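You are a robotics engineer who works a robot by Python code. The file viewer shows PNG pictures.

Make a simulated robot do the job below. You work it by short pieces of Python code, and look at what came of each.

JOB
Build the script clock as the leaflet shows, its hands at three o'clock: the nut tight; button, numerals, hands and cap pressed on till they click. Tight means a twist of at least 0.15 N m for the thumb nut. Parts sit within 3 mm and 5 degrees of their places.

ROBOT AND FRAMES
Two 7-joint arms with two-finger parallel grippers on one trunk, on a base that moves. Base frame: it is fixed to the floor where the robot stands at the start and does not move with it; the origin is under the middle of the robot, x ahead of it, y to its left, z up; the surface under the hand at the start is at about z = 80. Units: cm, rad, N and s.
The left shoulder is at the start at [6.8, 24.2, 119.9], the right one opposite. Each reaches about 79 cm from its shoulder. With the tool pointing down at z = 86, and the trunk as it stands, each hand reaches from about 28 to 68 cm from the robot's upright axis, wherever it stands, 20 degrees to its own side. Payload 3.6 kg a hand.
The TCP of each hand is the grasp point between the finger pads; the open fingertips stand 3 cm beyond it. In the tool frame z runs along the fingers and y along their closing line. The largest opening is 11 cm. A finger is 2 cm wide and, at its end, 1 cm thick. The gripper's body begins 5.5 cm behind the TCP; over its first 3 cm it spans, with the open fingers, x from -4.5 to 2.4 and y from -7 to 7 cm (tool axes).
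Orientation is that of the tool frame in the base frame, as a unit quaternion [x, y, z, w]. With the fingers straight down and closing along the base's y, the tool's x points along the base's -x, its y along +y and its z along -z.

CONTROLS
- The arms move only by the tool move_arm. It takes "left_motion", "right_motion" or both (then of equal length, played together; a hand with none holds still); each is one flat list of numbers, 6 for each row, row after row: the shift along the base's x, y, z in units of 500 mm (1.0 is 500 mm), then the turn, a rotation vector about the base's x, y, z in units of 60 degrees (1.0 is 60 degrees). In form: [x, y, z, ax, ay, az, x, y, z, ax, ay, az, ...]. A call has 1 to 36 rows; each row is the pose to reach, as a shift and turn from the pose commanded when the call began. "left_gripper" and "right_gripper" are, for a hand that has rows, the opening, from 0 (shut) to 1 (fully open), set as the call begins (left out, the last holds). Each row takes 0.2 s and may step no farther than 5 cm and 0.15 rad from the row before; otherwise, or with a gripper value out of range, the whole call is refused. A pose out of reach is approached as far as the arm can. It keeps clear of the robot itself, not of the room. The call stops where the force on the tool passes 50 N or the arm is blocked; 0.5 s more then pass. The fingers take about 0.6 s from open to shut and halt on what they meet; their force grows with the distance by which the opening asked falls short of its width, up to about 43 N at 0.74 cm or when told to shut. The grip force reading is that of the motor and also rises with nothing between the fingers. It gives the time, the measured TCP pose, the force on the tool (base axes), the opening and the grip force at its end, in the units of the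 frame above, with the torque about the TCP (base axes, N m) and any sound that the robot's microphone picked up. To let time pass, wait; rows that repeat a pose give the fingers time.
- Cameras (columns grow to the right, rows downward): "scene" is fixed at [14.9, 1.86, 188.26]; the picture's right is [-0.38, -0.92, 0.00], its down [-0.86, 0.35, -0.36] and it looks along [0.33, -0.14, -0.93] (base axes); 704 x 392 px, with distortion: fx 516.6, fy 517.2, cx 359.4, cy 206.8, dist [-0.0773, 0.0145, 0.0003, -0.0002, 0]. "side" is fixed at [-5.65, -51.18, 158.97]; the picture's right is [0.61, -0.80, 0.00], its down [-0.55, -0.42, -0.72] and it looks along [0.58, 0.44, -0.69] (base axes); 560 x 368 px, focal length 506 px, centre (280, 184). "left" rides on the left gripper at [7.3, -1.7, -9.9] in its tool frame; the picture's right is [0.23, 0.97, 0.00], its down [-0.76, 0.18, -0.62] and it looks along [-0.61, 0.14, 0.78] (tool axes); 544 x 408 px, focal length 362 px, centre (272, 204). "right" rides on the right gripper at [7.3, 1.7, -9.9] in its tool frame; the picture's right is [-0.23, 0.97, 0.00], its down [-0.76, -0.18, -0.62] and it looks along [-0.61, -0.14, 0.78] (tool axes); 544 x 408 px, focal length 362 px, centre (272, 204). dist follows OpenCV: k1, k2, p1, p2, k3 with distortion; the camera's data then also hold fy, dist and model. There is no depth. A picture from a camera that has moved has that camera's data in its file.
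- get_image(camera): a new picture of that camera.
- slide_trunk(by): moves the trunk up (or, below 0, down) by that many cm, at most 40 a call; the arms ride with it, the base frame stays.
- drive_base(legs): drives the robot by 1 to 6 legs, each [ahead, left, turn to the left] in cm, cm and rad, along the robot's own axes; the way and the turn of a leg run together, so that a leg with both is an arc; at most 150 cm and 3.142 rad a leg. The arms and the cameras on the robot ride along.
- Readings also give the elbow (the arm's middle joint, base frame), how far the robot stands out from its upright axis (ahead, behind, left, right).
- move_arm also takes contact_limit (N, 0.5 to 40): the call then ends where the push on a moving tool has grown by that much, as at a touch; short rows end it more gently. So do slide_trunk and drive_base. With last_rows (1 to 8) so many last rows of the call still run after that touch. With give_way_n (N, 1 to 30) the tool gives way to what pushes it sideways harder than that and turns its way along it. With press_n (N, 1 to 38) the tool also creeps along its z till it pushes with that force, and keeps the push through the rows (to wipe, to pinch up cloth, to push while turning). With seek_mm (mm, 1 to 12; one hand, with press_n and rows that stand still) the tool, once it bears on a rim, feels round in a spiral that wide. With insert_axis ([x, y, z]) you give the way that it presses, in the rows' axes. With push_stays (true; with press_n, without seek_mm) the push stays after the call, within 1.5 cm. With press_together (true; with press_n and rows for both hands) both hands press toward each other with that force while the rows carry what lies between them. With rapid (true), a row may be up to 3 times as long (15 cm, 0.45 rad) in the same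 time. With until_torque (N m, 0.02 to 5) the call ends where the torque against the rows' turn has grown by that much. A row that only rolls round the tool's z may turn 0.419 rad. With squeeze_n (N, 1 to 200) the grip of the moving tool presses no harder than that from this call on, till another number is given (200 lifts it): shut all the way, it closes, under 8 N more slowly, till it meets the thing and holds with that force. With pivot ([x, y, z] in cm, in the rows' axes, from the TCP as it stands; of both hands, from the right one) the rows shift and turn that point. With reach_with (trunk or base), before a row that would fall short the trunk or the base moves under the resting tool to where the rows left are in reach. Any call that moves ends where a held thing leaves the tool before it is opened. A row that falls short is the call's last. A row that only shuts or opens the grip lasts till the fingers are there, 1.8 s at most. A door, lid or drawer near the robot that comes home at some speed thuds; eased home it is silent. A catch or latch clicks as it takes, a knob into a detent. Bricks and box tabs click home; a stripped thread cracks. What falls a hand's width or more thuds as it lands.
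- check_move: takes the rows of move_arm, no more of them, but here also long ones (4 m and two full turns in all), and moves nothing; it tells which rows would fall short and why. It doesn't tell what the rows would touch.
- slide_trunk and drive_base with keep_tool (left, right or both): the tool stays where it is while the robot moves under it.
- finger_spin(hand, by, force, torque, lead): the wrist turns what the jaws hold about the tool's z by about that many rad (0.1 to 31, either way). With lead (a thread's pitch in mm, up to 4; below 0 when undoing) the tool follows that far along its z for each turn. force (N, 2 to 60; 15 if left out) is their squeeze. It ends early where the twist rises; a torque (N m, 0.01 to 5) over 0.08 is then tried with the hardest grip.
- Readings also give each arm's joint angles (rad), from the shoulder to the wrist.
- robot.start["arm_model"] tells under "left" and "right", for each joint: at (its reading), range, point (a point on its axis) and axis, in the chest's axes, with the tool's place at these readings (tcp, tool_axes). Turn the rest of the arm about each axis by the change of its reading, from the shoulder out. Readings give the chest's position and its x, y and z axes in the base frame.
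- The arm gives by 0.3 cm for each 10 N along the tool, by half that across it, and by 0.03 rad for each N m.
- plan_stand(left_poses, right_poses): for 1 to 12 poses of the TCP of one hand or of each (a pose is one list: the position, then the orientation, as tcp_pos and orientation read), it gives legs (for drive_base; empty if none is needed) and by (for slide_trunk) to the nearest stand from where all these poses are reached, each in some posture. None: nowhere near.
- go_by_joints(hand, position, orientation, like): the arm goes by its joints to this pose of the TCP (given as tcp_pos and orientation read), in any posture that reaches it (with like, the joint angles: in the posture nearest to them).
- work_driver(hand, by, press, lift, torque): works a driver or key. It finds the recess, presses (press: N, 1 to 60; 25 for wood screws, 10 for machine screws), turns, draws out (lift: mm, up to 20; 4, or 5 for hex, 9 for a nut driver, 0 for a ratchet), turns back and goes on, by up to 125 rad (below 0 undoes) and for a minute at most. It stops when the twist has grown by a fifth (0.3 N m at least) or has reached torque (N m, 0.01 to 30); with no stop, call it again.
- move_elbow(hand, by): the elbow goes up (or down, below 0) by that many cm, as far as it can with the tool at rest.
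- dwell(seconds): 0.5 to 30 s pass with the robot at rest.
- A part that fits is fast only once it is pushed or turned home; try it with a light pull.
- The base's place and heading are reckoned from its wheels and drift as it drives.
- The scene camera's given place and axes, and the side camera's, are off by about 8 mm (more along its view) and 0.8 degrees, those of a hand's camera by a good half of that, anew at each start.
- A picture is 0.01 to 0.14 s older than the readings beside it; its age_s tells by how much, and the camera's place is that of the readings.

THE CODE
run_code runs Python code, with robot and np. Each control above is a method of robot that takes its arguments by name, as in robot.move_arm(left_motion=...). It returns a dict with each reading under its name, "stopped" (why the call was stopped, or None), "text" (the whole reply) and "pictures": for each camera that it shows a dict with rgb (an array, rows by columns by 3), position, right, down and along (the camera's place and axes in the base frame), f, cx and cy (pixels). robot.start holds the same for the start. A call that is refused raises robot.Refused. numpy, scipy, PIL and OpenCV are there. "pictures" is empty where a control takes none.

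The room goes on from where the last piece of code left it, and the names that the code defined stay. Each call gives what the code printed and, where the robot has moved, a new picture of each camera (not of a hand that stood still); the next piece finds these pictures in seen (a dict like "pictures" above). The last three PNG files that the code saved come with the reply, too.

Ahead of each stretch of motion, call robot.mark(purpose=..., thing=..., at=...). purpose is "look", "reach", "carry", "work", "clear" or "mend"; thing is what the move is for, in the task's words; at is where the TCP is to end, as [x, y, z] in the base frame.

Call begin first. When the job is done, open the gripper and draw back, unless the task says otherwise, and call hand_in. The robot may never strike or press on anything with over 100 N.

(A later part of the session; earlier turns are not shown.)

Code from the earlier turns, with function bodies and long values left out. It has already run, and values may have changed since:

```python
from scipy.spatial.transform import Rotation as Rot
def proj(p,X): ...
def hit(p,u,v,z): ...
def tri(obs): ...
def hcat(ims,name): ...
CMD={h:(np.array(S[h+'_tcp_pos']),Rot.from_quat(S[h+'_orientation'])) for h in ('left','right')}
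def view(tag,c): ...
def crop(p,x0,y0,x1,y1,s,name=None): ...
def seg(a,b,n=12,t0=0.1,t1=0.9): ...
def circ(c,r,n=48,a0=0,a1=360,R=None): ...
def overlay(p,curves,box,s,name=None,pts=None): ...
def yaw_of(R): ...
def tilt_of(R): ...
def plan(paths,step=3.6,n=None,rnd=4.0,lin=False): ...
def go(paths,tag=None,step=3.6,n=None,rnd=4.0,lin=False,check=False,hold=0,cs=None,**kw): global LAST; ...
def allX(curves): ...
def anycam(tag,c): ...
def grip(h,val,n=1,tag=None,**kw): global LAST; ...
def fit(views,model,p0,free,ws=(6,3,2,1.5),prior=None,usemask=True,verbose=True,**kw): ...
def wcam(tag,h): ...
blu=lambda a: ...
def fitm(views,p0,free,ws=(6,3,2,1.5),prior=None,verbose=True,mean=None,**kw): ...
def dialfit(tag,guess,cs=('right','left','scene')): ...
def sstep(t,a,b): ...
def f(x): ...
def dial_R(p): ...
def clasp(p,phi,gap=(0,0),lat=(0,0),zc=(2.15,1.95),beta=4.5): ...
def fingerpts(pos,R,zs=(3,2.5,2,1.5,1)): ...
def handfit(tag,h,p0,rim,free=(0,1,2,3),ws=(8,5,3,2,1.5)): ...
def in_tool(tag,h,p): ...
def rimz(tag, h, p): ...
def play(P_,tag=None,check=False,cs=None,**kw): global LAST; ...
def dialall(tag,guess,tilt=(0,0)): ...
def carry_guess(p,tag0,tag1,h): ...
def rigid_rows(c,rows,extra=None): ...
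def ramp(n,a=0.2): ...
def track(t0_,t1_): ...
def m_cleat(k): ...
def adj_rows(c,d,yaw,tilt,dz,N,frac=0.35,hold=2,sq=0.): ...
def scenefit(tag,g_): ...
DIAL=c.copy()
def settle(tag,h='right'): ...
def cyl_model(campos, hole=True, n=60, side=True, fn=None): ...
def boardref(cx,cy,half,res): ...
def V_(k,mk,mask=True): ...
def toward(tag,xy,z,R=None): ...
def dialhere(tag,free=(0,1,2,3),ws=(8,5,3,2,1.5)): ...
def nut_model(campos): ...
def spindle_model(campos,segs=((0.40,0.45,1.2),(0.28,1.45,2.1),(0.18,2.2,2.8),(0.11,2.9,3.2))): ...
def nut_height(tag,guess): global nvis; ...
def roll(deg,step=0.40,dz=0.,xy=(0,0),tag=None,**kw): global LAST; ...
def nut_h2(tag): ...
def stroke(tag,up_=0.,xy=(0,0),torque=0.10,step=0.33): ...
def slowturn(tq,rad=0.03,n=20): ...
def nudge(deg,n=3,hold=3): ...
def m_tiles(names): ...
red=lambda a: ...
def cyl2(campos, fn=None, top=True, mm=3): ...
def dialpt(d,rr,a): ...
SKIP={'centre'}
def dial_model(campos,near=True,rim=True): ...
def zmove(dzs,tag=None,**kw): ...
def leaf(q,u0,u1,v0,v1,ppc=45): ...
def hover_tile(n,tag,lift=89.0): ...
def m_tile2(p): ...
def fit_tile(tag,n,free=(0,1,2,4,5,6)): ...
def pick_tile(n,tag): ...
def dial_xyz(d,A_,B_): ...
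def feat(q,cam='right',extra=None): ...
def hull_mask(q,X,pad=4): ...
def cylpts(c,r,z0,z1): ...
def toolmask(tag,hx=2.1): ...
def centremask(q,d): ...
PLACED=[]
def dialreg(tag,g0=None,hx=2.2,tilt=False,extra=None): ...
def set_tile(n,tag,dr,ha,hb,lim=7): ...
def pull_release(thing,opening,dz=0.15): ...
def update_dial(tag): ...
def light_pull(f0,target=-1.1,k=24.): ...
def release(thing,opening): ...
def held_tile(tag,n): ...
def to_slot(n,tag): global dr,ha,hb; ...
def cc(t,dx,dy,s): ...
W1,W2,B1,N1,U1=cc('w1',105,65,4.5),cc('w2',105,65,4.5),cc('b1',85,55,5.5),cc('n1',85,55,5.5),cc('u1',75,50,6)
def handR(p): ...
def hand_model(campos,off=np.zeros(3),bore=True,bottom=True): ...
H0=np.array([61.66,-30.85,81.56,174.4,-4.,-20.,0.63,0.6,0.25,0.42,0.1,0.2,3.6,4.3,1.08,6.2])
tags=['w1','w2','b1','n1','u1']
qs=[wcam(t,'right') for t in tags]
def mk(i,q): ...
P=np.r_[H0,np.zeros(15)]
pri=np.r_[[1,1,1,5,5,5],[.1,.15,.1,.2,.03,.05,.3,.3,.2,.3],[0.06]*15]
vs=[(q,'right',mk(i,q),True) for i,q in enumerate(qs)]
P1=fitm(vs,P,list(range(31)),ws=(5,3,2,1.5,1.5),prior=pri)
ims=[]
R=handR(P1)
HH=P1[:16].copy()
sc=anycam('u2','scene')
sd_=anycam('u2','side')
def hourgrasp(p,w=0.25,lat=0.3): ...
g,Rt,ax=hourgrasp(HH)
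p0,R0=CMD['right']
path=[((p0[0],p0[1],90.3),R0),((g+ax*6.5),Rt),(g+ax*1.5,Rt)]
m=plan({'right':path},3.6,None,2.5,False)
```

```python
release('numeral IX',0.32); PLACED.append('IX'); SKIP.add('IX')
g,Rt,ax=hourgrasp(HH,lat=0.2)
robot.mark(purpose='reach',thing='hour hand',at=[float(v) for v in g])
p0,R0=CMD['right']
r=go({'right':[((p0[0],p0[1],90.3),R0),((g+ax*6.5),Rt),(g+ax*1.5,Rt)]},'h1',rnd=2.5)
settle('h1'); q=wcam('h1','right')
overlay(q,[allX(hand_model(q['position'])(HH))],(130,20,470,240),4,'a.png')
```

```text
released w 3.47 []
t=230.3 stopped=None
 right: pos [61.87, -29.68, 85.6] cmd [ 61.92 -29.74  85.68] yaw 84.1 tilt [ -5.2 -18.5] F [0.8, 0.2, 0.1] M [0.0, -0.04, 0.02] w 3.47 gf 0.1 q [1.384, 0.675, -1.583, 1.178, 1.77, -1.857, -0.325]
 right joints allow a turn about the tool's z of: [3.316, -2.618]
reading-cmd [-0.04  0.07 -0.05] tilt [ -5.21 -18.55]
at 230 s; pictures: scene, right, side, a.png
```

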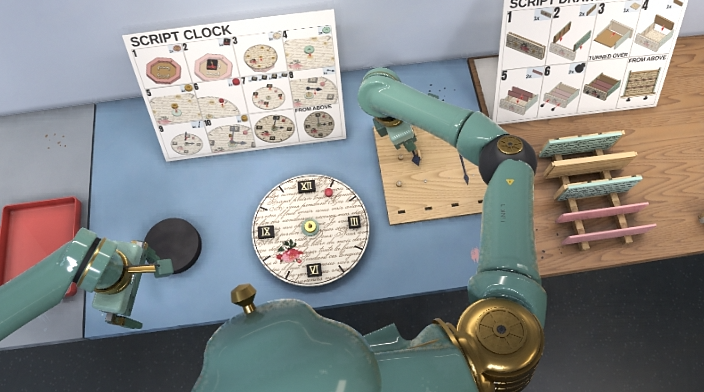

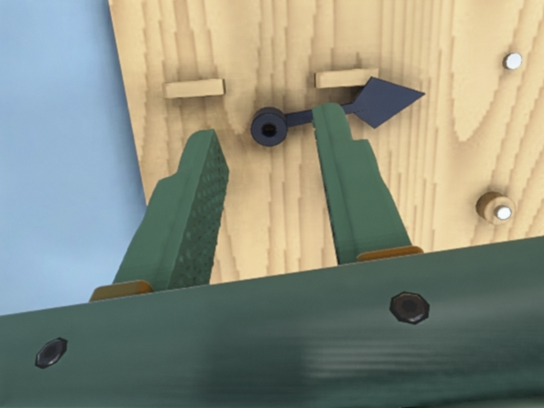

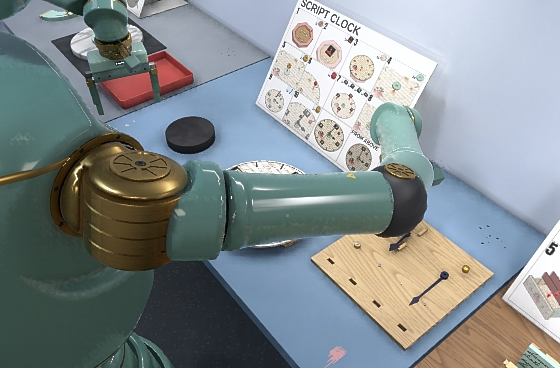

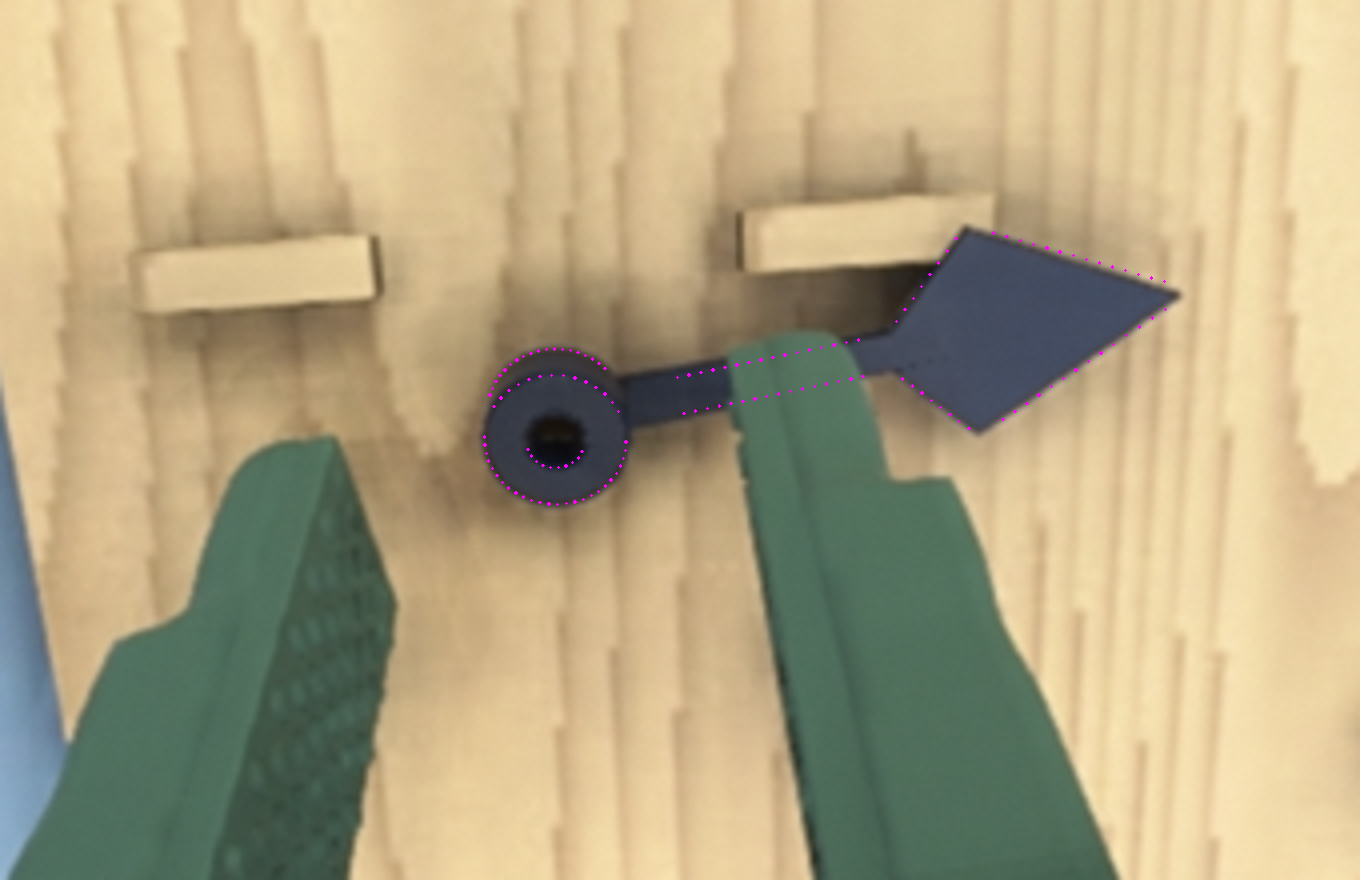

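```python
def hand_model(campos,off=np.zeros(3),bore=True,bottom=True):
    def m(p):
        R=handR(p); M=R.as_matrix(); c=p[:3]+off; r,h,rb,dt,t,s,a1,a2,b,L,s0=p[6:17]
        W=lambda v:c+M@np.array(v,float)
        cl=M.T@(campos-c); a=np.degrees(np.arctan2(cl[1],cl[0])); out=[]
        out.append((*circ(c,r,26,a+88,a+272,M),0))
        out.append((*circ(c,r,14,a-60,a+60,M),0,dict(minmag=3)))
        if bottom:
            X,T_=circ(W([0,0,-h]),r,24,a-75,a+75,M); l=(X-c)@M; k=~((l[:,0]>0)&(np.abs(l[:,1])<s0+0.15)); 
            X=X.copy(); X[~k]=X[k][0]; T_=T_.copy(); T_[~k]=T_[k][0]; out.append((X,T_,0))
        if bore: out.append((*circ(c,rb,10,a+110,a+250,M),0,dict(minmag=3)))
        for sg in(1,-1):
            pts=[(r+0.1,sg*s0),(a1,sg*s),(a2,sg*b),(L,0)]
            for (A,B),n_ in zip(zip(pts[:-1],pts[1:]),(18,8,14)):
                d=np.array(B)-A; nrm=sg*np.array([-d[1],d[0]]); vis=nrm@(cl[:2]-np.array(A))>0
                z=-dt-(t if vis else 0)
                out.append((*seg(W([*A,z]),W([*B,z]),n_,0.08,0.9),0))
        return out
    return m
tags=['h1','w1','w2','b1','n1','u1']; qs=[wcam(t,'right') for t in tags]
def mk(i,q): return lambda p: hand_model(q['position'],p[17+3*i:20+3*i],bore=(i==0))(p)
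P=np.r_[HH[:16],0.25,np.zeros(3),P1[16:]]; P[10]=0.1; P[9]=0.4
pri=np.r_[[1,1,1,5,5,5],[.1,.15,.1,.2,.03,.05,.3,.3,.2,.3,.1],[0.001]*3,[0.08]*15]
vs=[(q,'right',mk(i,q),True) for i,q in enumerate(qs)]
P2=fitm(vs,P,list(range(35)),ws=(2,1.5,1.5),prior=pri,mean=np.r_[P[:17],np.zeros(18)])
q=qs[0]; overlay(q,[allX(mk(0,q)(P2))],(230,60,440,160),8,'a.png')
g2,Rt2,ax2=hourgrasp(P2,lat=0.2); print(g2,g,(Rt2*Rt.inv()).as_rotvec(degrees=True))
R=handR(P2); print('low hub z',(P2[:3]+R.apply([0,0,-P2[7]]))[2]-P2[6]*np.hypot(*R.apply([0,0,1])[:2]))
print('bar2',hit(q,130+143/4,20+313/4,81.6),hit(q,130+378/4,20+297/4,81.6),'bar1',hit(q,130+747/4,20+273/4,81.6))
print(view('h1','right')['pose'][0],view('h1','right')['cmd'][0])
```

```text
[ 61.557 -30.893  81.687 173.734  -3.474  20.178   0.723   0.617   0.293   0.434   0.053   0.135   3.342   4.185   1.101   6.191   0.245  -0.
   0.      0.      0.08   -0.013   0.048  -0.09   -0.112   0.077  -0.081  -0.02   -0.026   0.068   0.016  -0.102   0.045   0.041  -0.113] sd [0.004 0.006 0.045 0.049 0.091 0.217 0.003 0.005 0.006 0.007 0.008 0.01  0.016 0.015 0.007 0.022 0.009 0.001 0.001 0.001 0.01  0.039 0.038 0.012
 0.042 0.034 0.029 0.041 0.056 0.049 0.021 0.044 0.058 0.024 0.039] [(121, 0.18), (79, 0.13), (51, 0.13), (58, 0.09), (94, 0.11), (122, 0.17)]
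[ 61.796 -30.17   84.288] [ 61.788 -30.222  84.269] [-0.962  0.158 -0.104]
low hub z 80.85548190235816
bar2 [ 65.023 -33.325  81.6  ] [ 62.77 -32.75  81.6 ] bar1 [ 59.3   -31.852  81.6  ]
[ 61.898 -29.694  85.65 ] [ 61.924 -29.74   85.683]
at 230 s; pictures: a.png
```

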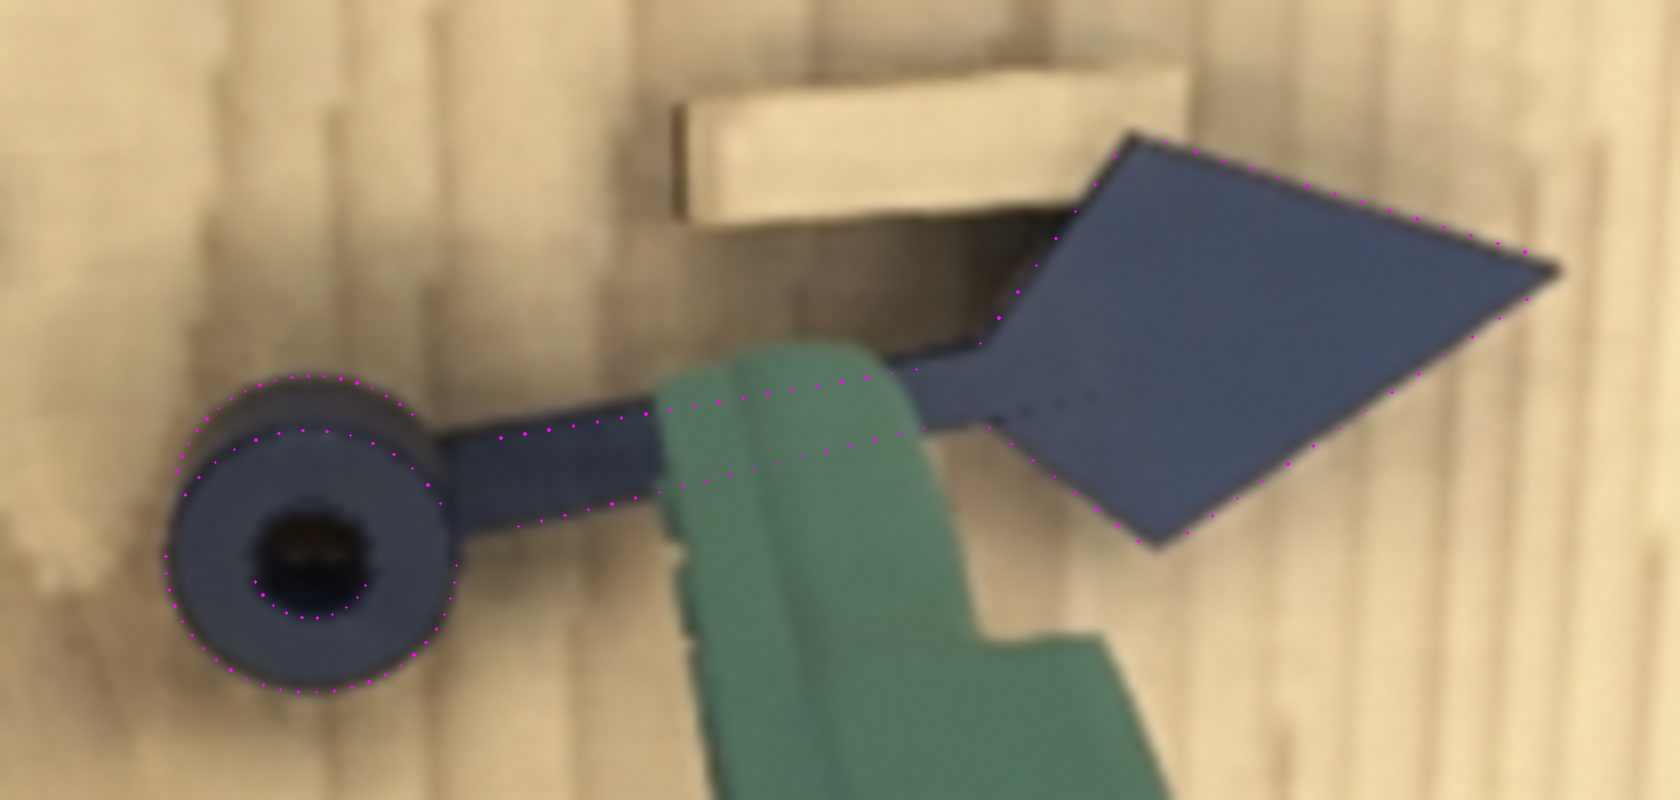

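```python
HH=P2[:17].copy(); HH[5]=19.7; HH[11]=0.17; HH[16]=0.26; HH[10]=0.1; HH[9]=0.42
g2,Rt2,ax2=hourgrasp(HH,w=0.25,lat=0.2)
d=view('h1','right')['pose'][0]-view('h1','right')['cmd'][0]; gc=g2-d
robot.mark(purpose='reach',thing='hour hand',at=[float(v) for v in gc])
r=go({'right':[(gc+ax2*0.8,Rt2),(gc,Rt2)]},'h2',n=5,rnd=0.3,right_gripper=0.2,contact_limit=4)
q=wcam('h2','right'); overlay(q,[allX(hand_model(q['position'])(HH))],(190,70,450,210),6,'a.png')
pos,R=view('h2','right')['pose']; print('hub top in tool',R.inv().apply(HH[:3]-pos))
Hn=fit([(q,'right')],hand_model(q['position']),HH,[0,1,3],ws=(3,2,1.5)); print('hub top in tool',R.inv().apply(Hn[:3]-pos))
```

```text
t=231.7 stopped=None
 right: pos [61.81, -30.2, 84.29] cmd [ 61.82 -30.24  84.33] yaw 84.2 tilt [ -5.3 -18.9] F [0.3, 0.2, 1.5] M [-0.01, 0.05, -0.01] w 2.15 gf 0.1 q [1.358, 0.663, -1.581, 1.14, 1.737, -1.826, -0.358]
 right joints allow a turn about the tool's z of: [3.316, -2.618]
hub top in tool [-0.233  0.026  2.72 ]
[ 61.591 -30.853  81.687 173.902  -3.474  19.7     0.723   0.617   0.293   0.42    0.1     0.17    3.342   4.185   1.101   6.191   0.26 ] sd [0.003 0.002 0.042] n 120 med 0.23
hub top in tool [-0.274 -0.004  2.704]
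at 232 s; pictures: scene, right, side, a.png
```

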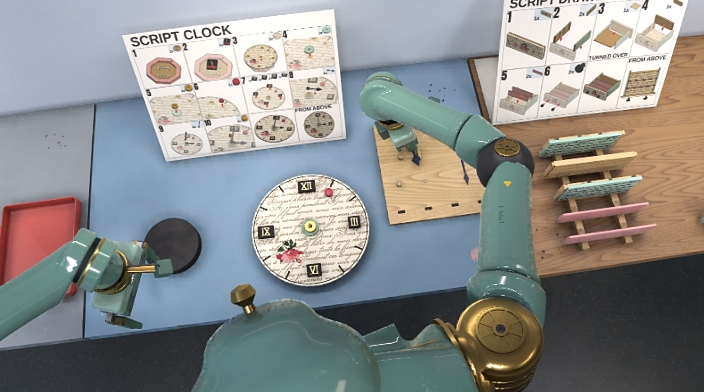

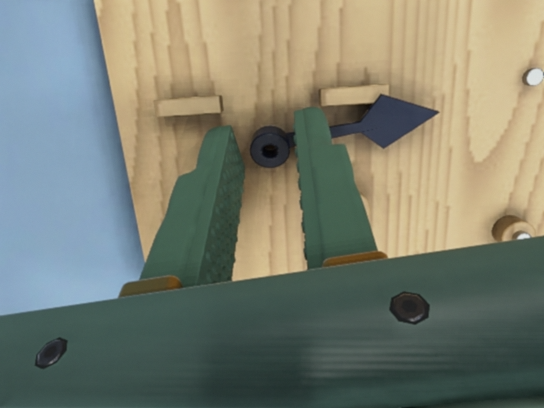

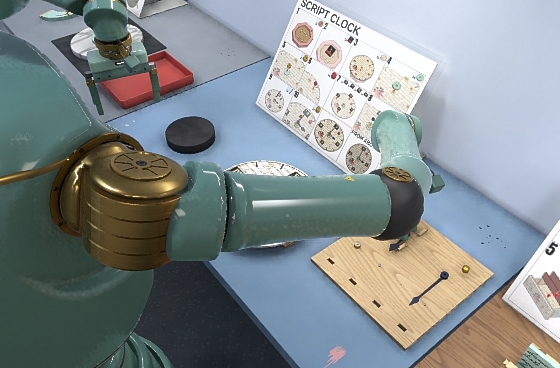

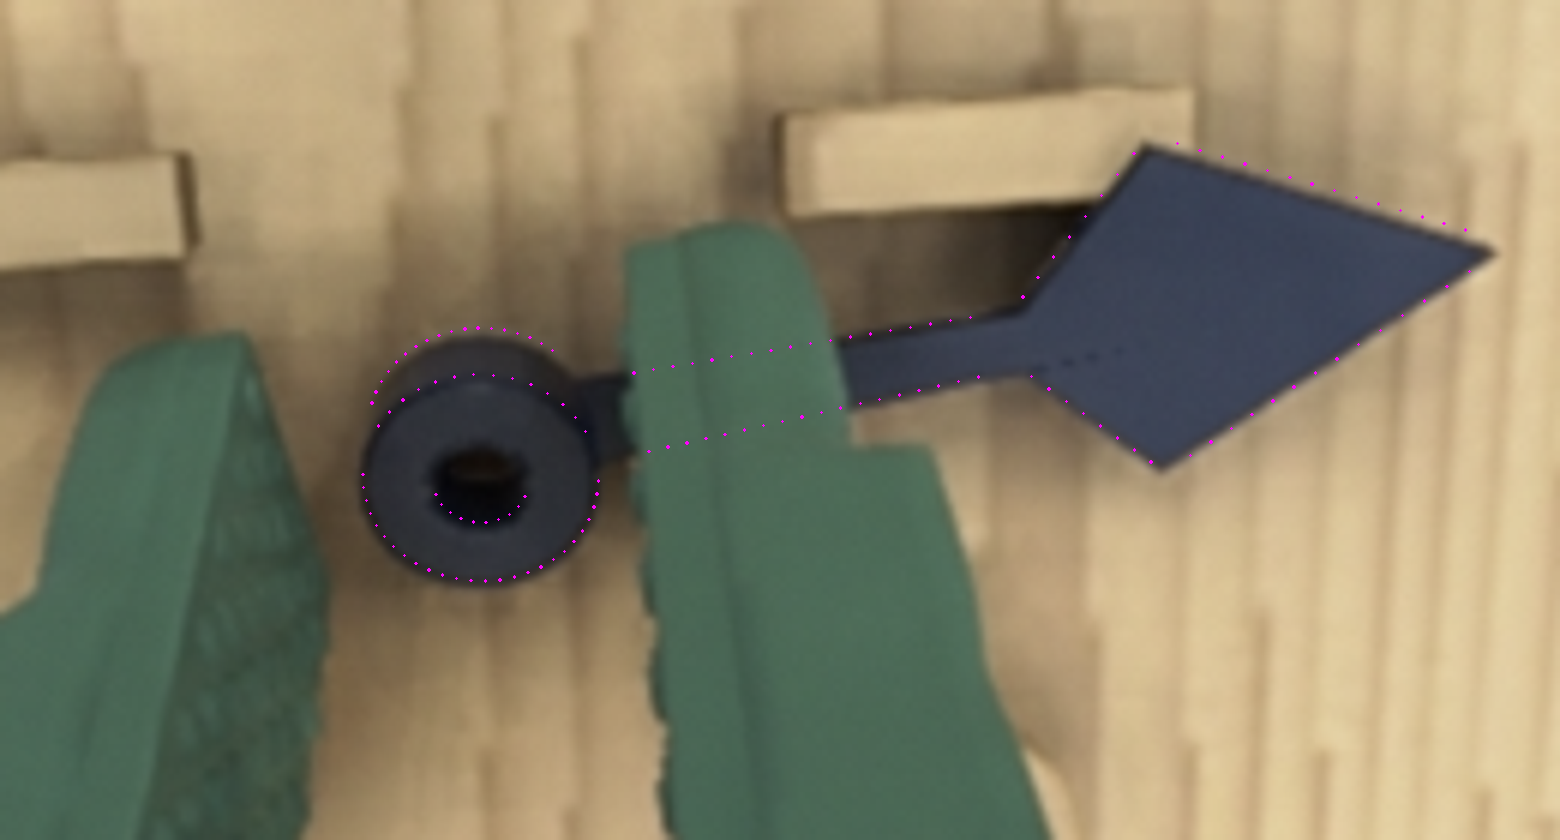

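```python
r=grip('right',0.0,tag='h3',squeeze_n=25)
q=wcam('h3','right'); pos,R=view('h3','right')['pose']
Hn=fit([(q,'right')],hand_model(q['position']),HH,[0,1,2,3,4,5],ws=(3,2,1.5),prior=np.r_[1,1,0.1,5,3,3,np.ones(11)])
print('hub top in tool',R.inv().apply(Hn[:3]-pos),'axis in tool',np.degrees(R.inv().apply(handR(Hn).apply([0,0,1]))),'blade',np.degrees(R.inv().apply(handR(Hn).apply([1,0,0]))))
overlay(q,[allX(hand_model(q['position'])(Hn))],(190,70,450,210),6,'a.png')
```

```text
t=232.5 stopped=None
 right: pos [61.71, -30.27, 84.27] cmd [ 61.82 -30.24  84.33] yaw 84.1 tilt [ -5.1 -19.3] F [0.3, 0.6, 1.8] M [0.04, 0.0, 0.02] w 1.38 gf 23.7 q [1.358, 0.667, -1.583, 1.148, 1.733, -1.826, -0.347]
 right joints allow a turn about the tool's z of: [3.316, -2.618]
[ 61.514 -30.992  81.731 171.357  -0.025  26.191   0.723   0.617   0.293   0.42    0.1     0.17    3.342   4.185   1.101   6.191   0.26 ] sd [0.006 0.004 0.034 0.087 0.408 0.483] n 99 med 0.1
hub top in tool [-0.17   0.009  2.659] axis in tool [ -6.138   1.771 -56.939] blade [-3.67  57.137  2.172]
at 233 s; pictures: scene, right, side, a.png
```

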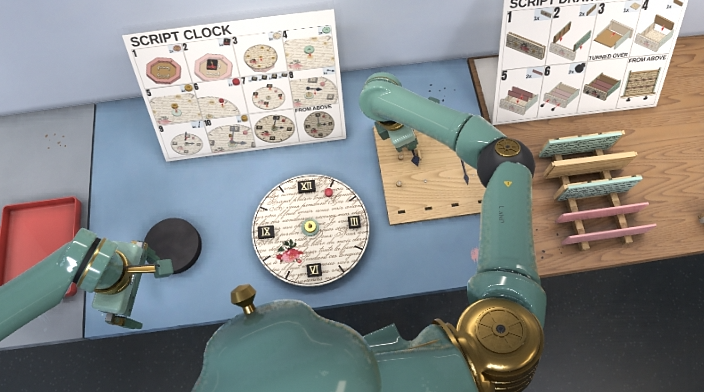

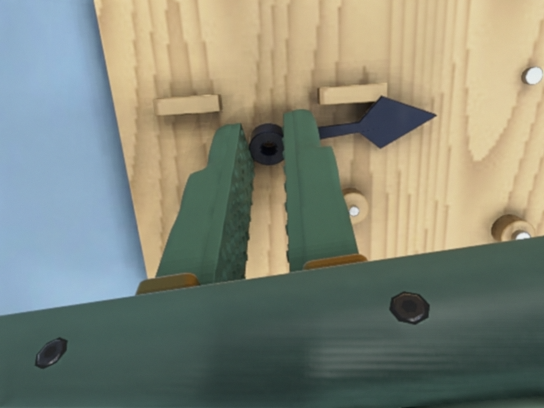

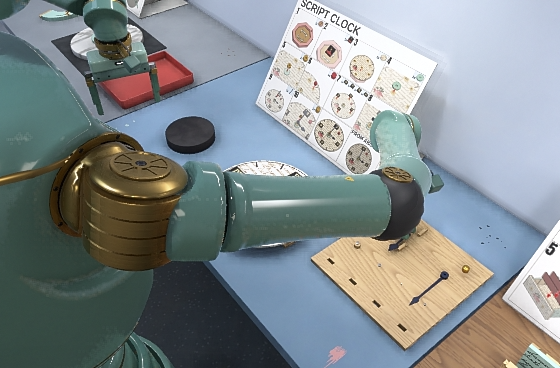

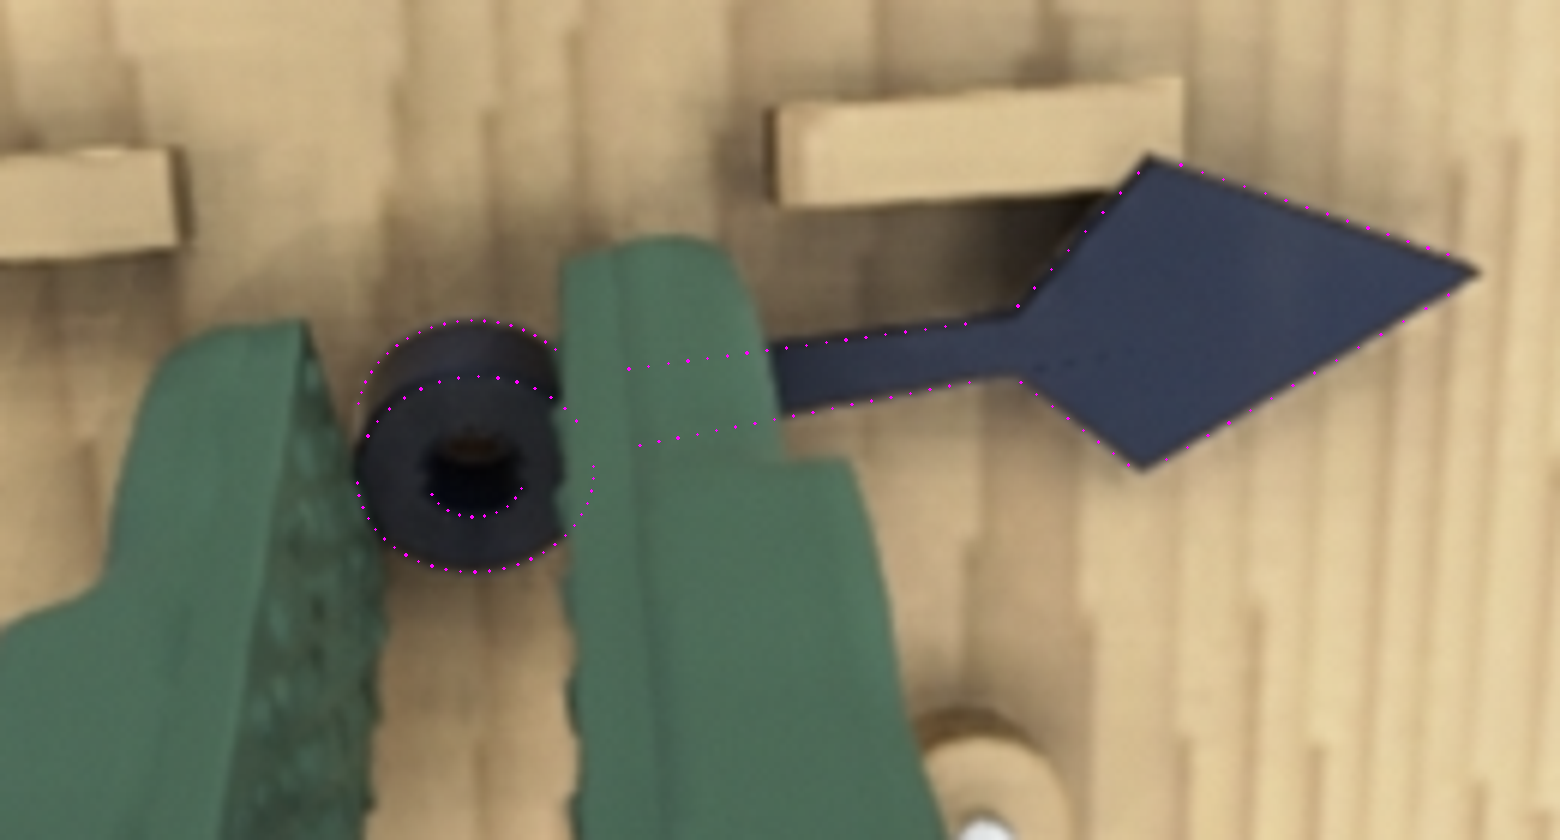

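```python
def inhand(tag,Hn):
    pos,R=view(tag,'right')['pose']; Ri=R.inv()*handR(Hn); ci=R.inv().apply(Hn[:3]-pos); return ci,Ri
def from_inhand(tag,ci,Ri,H):
    pos,R=view(tag,'right')['pose']; o=H.copy(); o[:3]=pos+R.apply(ci); o[3:6]=(R*Ri).as_euler('ZYX',degrees=True); return o
ci,Ri=inhand('h3',Hn)
DIAL[:4]=[50.68,-2.68,-15.5,82.48]
Rp=Rot.from_euler('z',DIAL[2]-90,degrees=True)*Ri.inv()
hubtop=np.r_[DIAL[:2],85.75+0.7+0.62]; pp=hubtop-Rp.apply(ci); print(pp,yaw_of(Rp),tilt_of(Rp))
p0,R0=CMD['right']
robot.mark(purpose='carry',thing='hour hand',at=[float(pp[0]),float(pp[1]),87.3])
r=go({'right':[(p0+ax2*1.5+[0,0,1.5],R0),((p0[0]-0.5,p0[1]+2,92.0),R0),(pp+[0,0,2.3],Rp),(pp,Rp)]},'h4',rnd=2.2,check=True)
settle('h4'); q=wcam('h4','right'); H4=from_inhand('h4',ci,Ri,HH)
overlay(q,[allX(hand_model(q['position'])(H4))],(190,30,450,210),6,'a.png')
```

```text
[51.142 -2.683 89.693] 168.3842882453337 [-6.37  -0.488]
t=237.3 stopped=None
 right: pos [51.22, -2.73, 89.58] cmd [51.14 -2.68 89.69] yaw 168.6 tilt [-6.  -0.7] F [0.5, 0.3, 0.8] M [0.01, -0.01, -0.02] w 1.37 gf 23.8 q [1.3, 0.452, -1.428, 1.702, 1.962, -1.988, -1.063]
 right joints allow a turn about the tool's z of: [4.712, -2.094]
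reading-cmd [ 0.09 -0.01 -0.06] tilt [-6.07 -0.59]
at 237 s; pictures: scene, right, side, a.png
```

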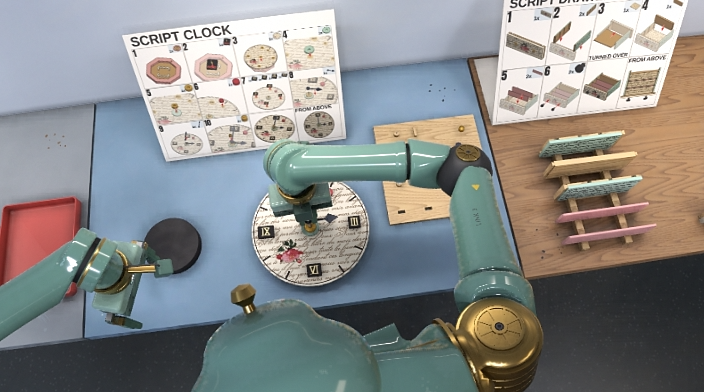

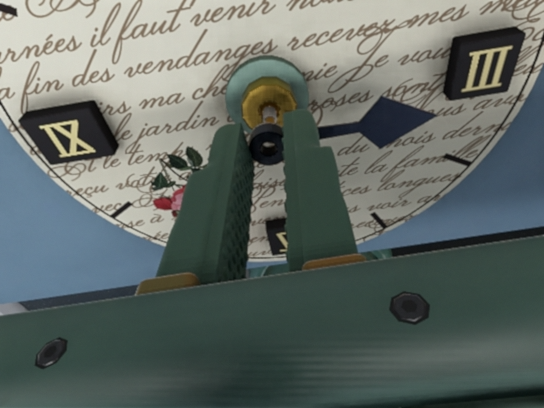

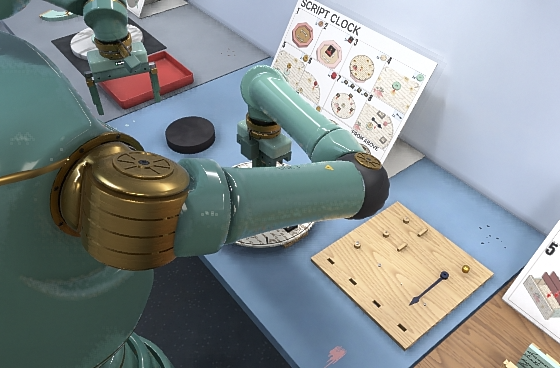

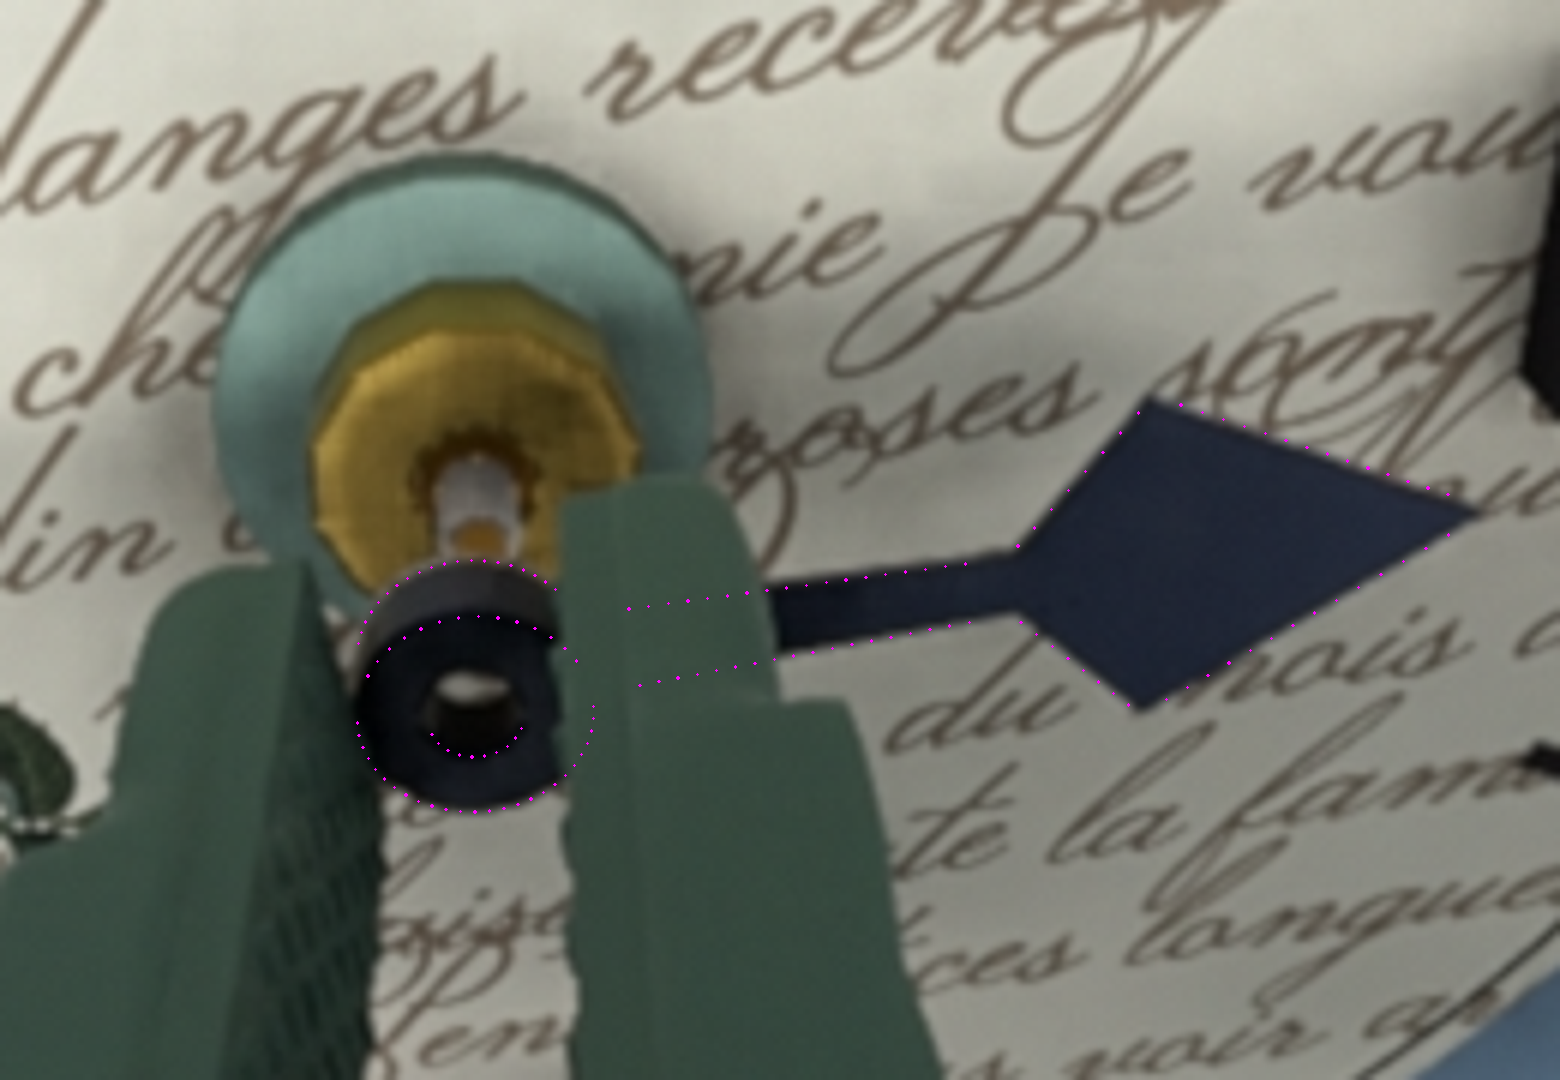

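```python
def handpts(H,m=0.25):
    R=handR(H); r,h,rb,dt,t,s,a1,a2,b,L,s0=H[6:17]
    V=np.array([[0,r+m,-dt],[0,-r-m,-dt],[a2,b+m,-dt],[a2,-b-m,-dt],[L+m,0,-dt],[-r-m,0,-dt]]); return H[:3]+R.apply(V)
def hand_vs_dial(tag,ci,Ri,H,extra=None,free=(0,1,2,3,4,5),hx=1.2):
    q=wcam(tag,'right'); H0_=from_inhand(tag,ci,Ri,H)
    Hn=fit([(q,'right')],hand_model(q['position']),H0_,list(free),ws=(2,1.5,1.5),prior=np.r_[1,1,0.05,5,1,1,np.ones(11)],verbose=False)
    ex=hull_mask(q,handpts(Hn)); 
    if extra is not None: ex|=extra(q)
    d=dialreg(tag,hx=hx,extra=ex); bot=Hn[:3]-handR(Hn).apply([0,0,Hn[7]])
    print('hand',Hn[:6],'bottom',bot,'spindle-bottom',d[:2]+[0.01,-0.01]-bot[:2],'over dial',bot[2]-d[3],'blade-dial',Hn[3]-d[2],'axis',np.degrees(handR(Hn).apply([0,0,1])[:2]))
    return q,Hn,d
q,H4,d4=hand_vs_dial('h4',ci,Ri,HH)
print(inhand('h4',H4)[0],ci)
sp=fit([(q,'right')],spindle_model(q['position'],segs=((0.28,1.45,2.05),)),np.r_[d4[:2],d4[3]],[0,1],ws=(2,1.5),prior=np.array([.05,.05,1]))
cs=[circ(np.r_[d4[:2]+[0.01,-0.01],d4[3]+z_],r_,40)[0] for r_,z_ in((0.28,2.15),(0.18,2.85),(0.11,3.27),(1.2,1.3),(2.0,0.45))]
overlay(q,cs+[allX(hand_model(q['position'])(H4))],(220,50,330,170),10,'a.png')
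```

```text
dialreg [ 50.522  -2.674 -15.418  82.505] n 21932 corr 0.943
hand [  50.704   -2.679   86.956 -105.014   -0.103   -0.444] bottom [50.699 -2.679 86.338] spindle-bottom [-0.166 -0.004] over dial 3.8332585138856956 blade-dial -89.59577424554126 axis [ 0.455 -0.016]
[-0.213  0.005  2.735] [-0.17   0.009  2.659]
[50.543 -2.735 82.505] sd [0.043 0.017] n 16 med 0.23
at 237 s; pictures: a.png
```

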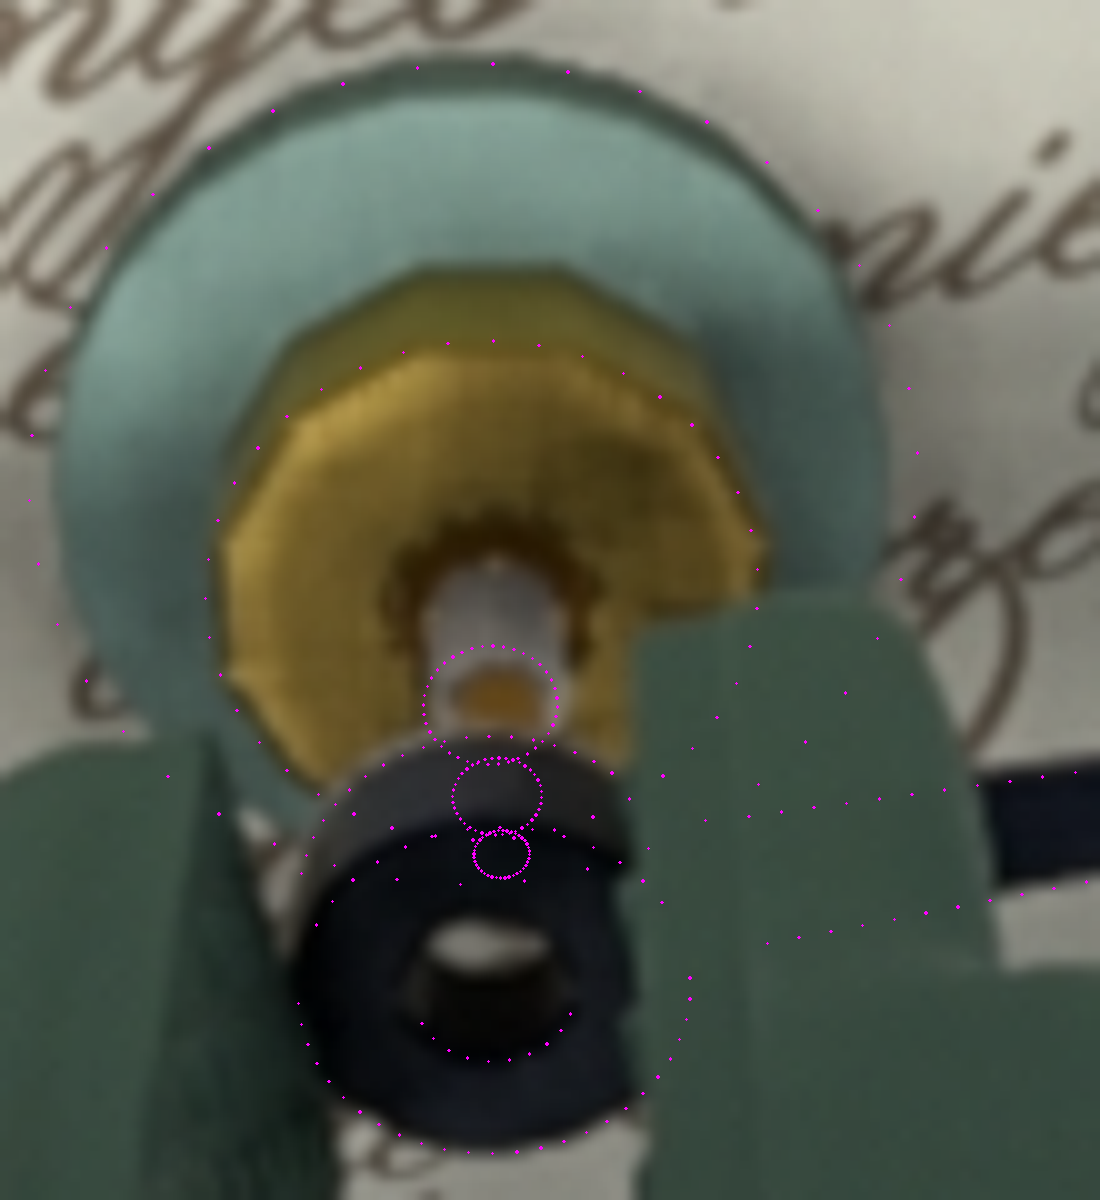

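```python
p0,R0=CMD['right']; d=np.array([-0.14,-0.04,0])
cih=(ci+inhand('h4',H4)[0])/2
def about(p,R,dR,c_tool):
    """turn the tool by dR about the point c_tool (tool frame)"""
    c=p+R.apply(c_tool); Rn=dR*R; return c-Rn.apply(c_tool),Rn
p1,R1=about(p0+d,R0,Rot.from_euler('z',-0.4,degrees=True),cih)
robot.mark(purpose='carry',thing='hour hand',at=[float(p1[0]),float(p1[1]),87.3])
r=go({'right':[(p1+[0,0,-0.3],R1),(p1+[0,0,-1.45],R1)]},'h5',n=6,rnd=0.15,contact_limit=3)
q,H5,d5=hand_vs_dial('h5',cih,Ri,HH); print(inhand('h5',H5)[0])
cs=[circ(np.r_[d5[:2]+[0.01,-0.01],d5[3]+z_],r_,40)[0] for r_,z_ in((0.18,2.85),(0.11,3.27),(1.2,1.3))]
hcat([crop(q,230,80,310,175,11),overlay(q,cs+[allX(hand_model(q['position'])(H5))],(230,80,310,175),11)],'a.png')
```

```text
t=238.7 stopped=None
 right: pos [51.1, -2.62, 88.33] cmd [51.   -2.73 88.24] yaw 168.2 tilt [-6.2 -0.5] F [0.3, 0.4, -0.5] M [0.01, 0.02, 0.0] w 1.37 gf 23.5 q [1.271, 0.45, -1.429, 1.689, 1.922, -1.965, -1.077]
 right joints allow a turn about the tool's z of: [4.538, -2.269]
dialreg [ 50.574  -2.668 -15.368  82.45 ] n 22806 corr 0.949
hand [  50.547   -2.682   85.555 -105.085   -0.751    0.513] bottom [50.55  -2.691 84.938] spindle-bottom [0.034 0.013] over dial 2.4874630473260737 blade-dial -89.71694449702798 axis [-0.299  0.859]
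[-0.229 -0.005  2.753]
at 239 s; pictures: scene, right, side, a.png
```

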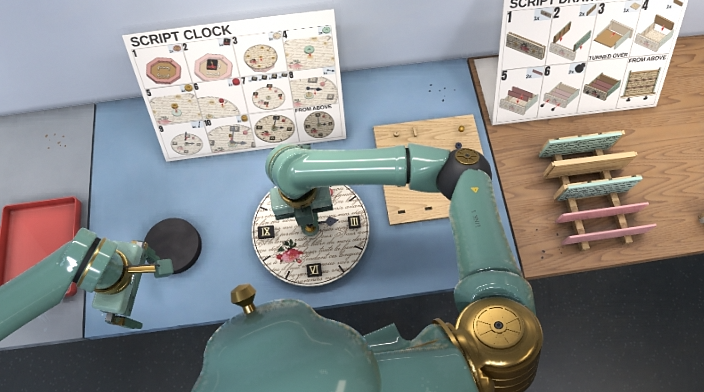

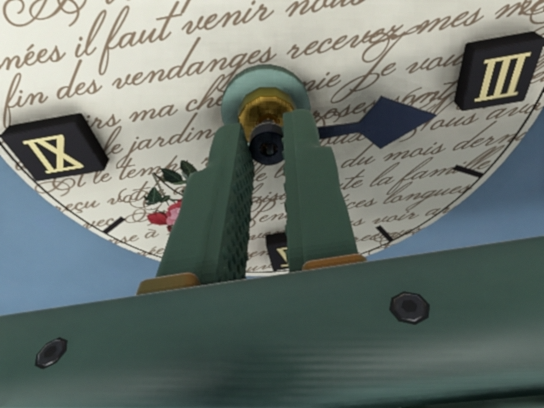

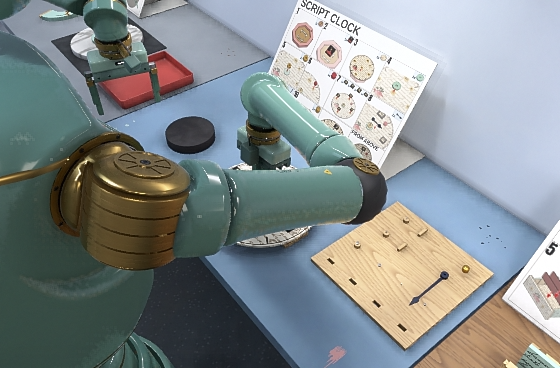

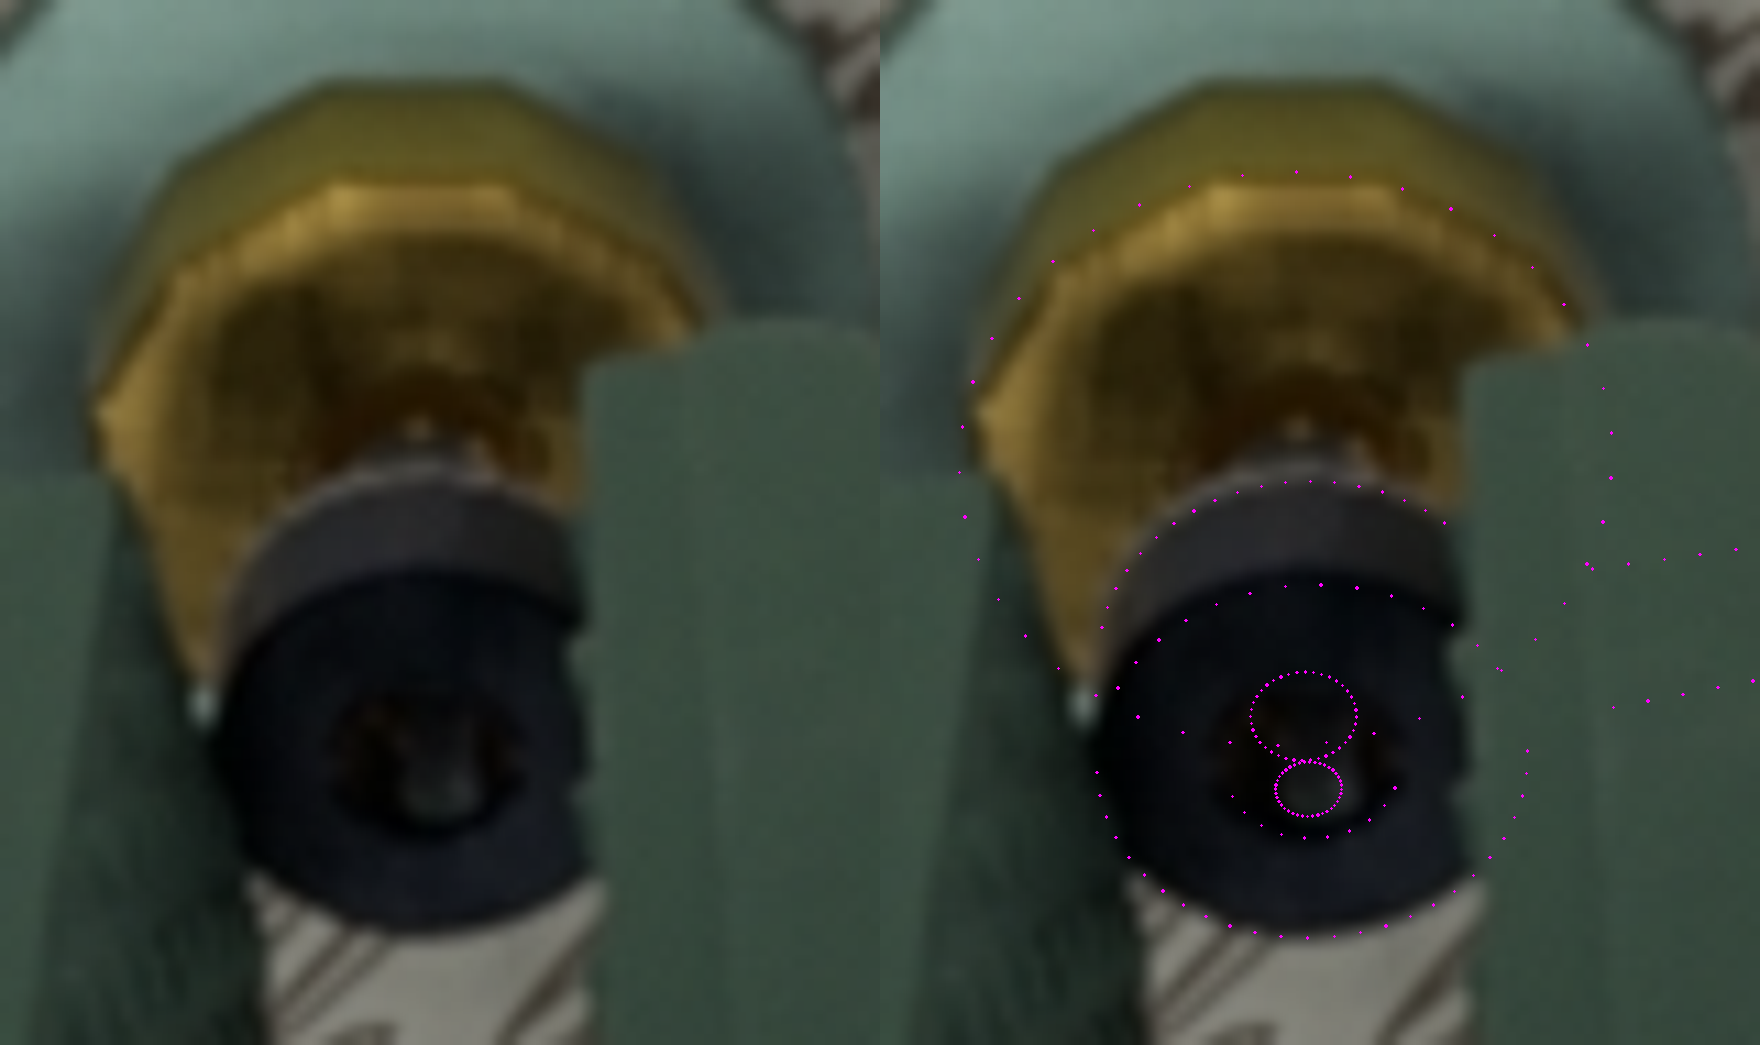

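```python
p0,R0=CMD['right']; p1=p0+[0.01,-0.035,0]
robot.mark(purpose='work',thing='hour hand',at=[float(p1[0]),float(p1[1]),87.3])
r=go({'right':[(p1+[0,0,-0.15],R0),(p1+[0,0,-1.4],R0)]},'h6',n=9,rnd=0.08,contact_limit=8)
CMD['right']=(np.r_[p1[:2],CMD['right'][0][2]],R0)
cih=np.array([-0.21,0.002,2.73])
q,H6,d6=hand_vs_dial('h6',cih,Ri,HH); print(inhand('h6',H6)[0])
hcat([crop(q,230,80,310,175,11),overlay(q,[allX(hand_model(q['position'])(H6))],(230,80,310,175),11)],'a.png')
```

```text
t=241.1 stopped=stopped in row 9 (right hand): the force on the tool changed by as much as was asked; the commanded pose now lies on the row's line, as far along as the tool got
 right: pos [51.03, -2.72, 87.33] cmd [51.03 -2.72 87.33] yaw 168.2 tilt [-6.  -0.4] F [-1.2, -0.1, 2.6] M [0.07, 0.0, 0.01] w 1.38 gf 23.3 q [1.248, 0.449, -1.428, 1.676, 1.89, -1.948, -1.1]
 right joints allow a turn about the tool's z of: [4.538, -2.269]
 heard: snap
 stopped in row 9 (right hand): the force on the tool changed by as much as was asked; the commanded pose now lies on the row's line, as far along as the tool got
dialreg [ 50.652  -2.666 -15.489  82.558] n 23603 corr 0.949
hand [  50.568   -2.689   84.582 -104.927    0.255    1.974] bottom [50.589 -2.692 83.965] spindle-bottom [0.073 0.016] over dial 1.4069770739885712 blade-dial -89.43778988824556 axis [-1.972  0.262]
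[-0.244 -0.012  2.763]
at 241 s; pictures: scene, right, side, a.png
```

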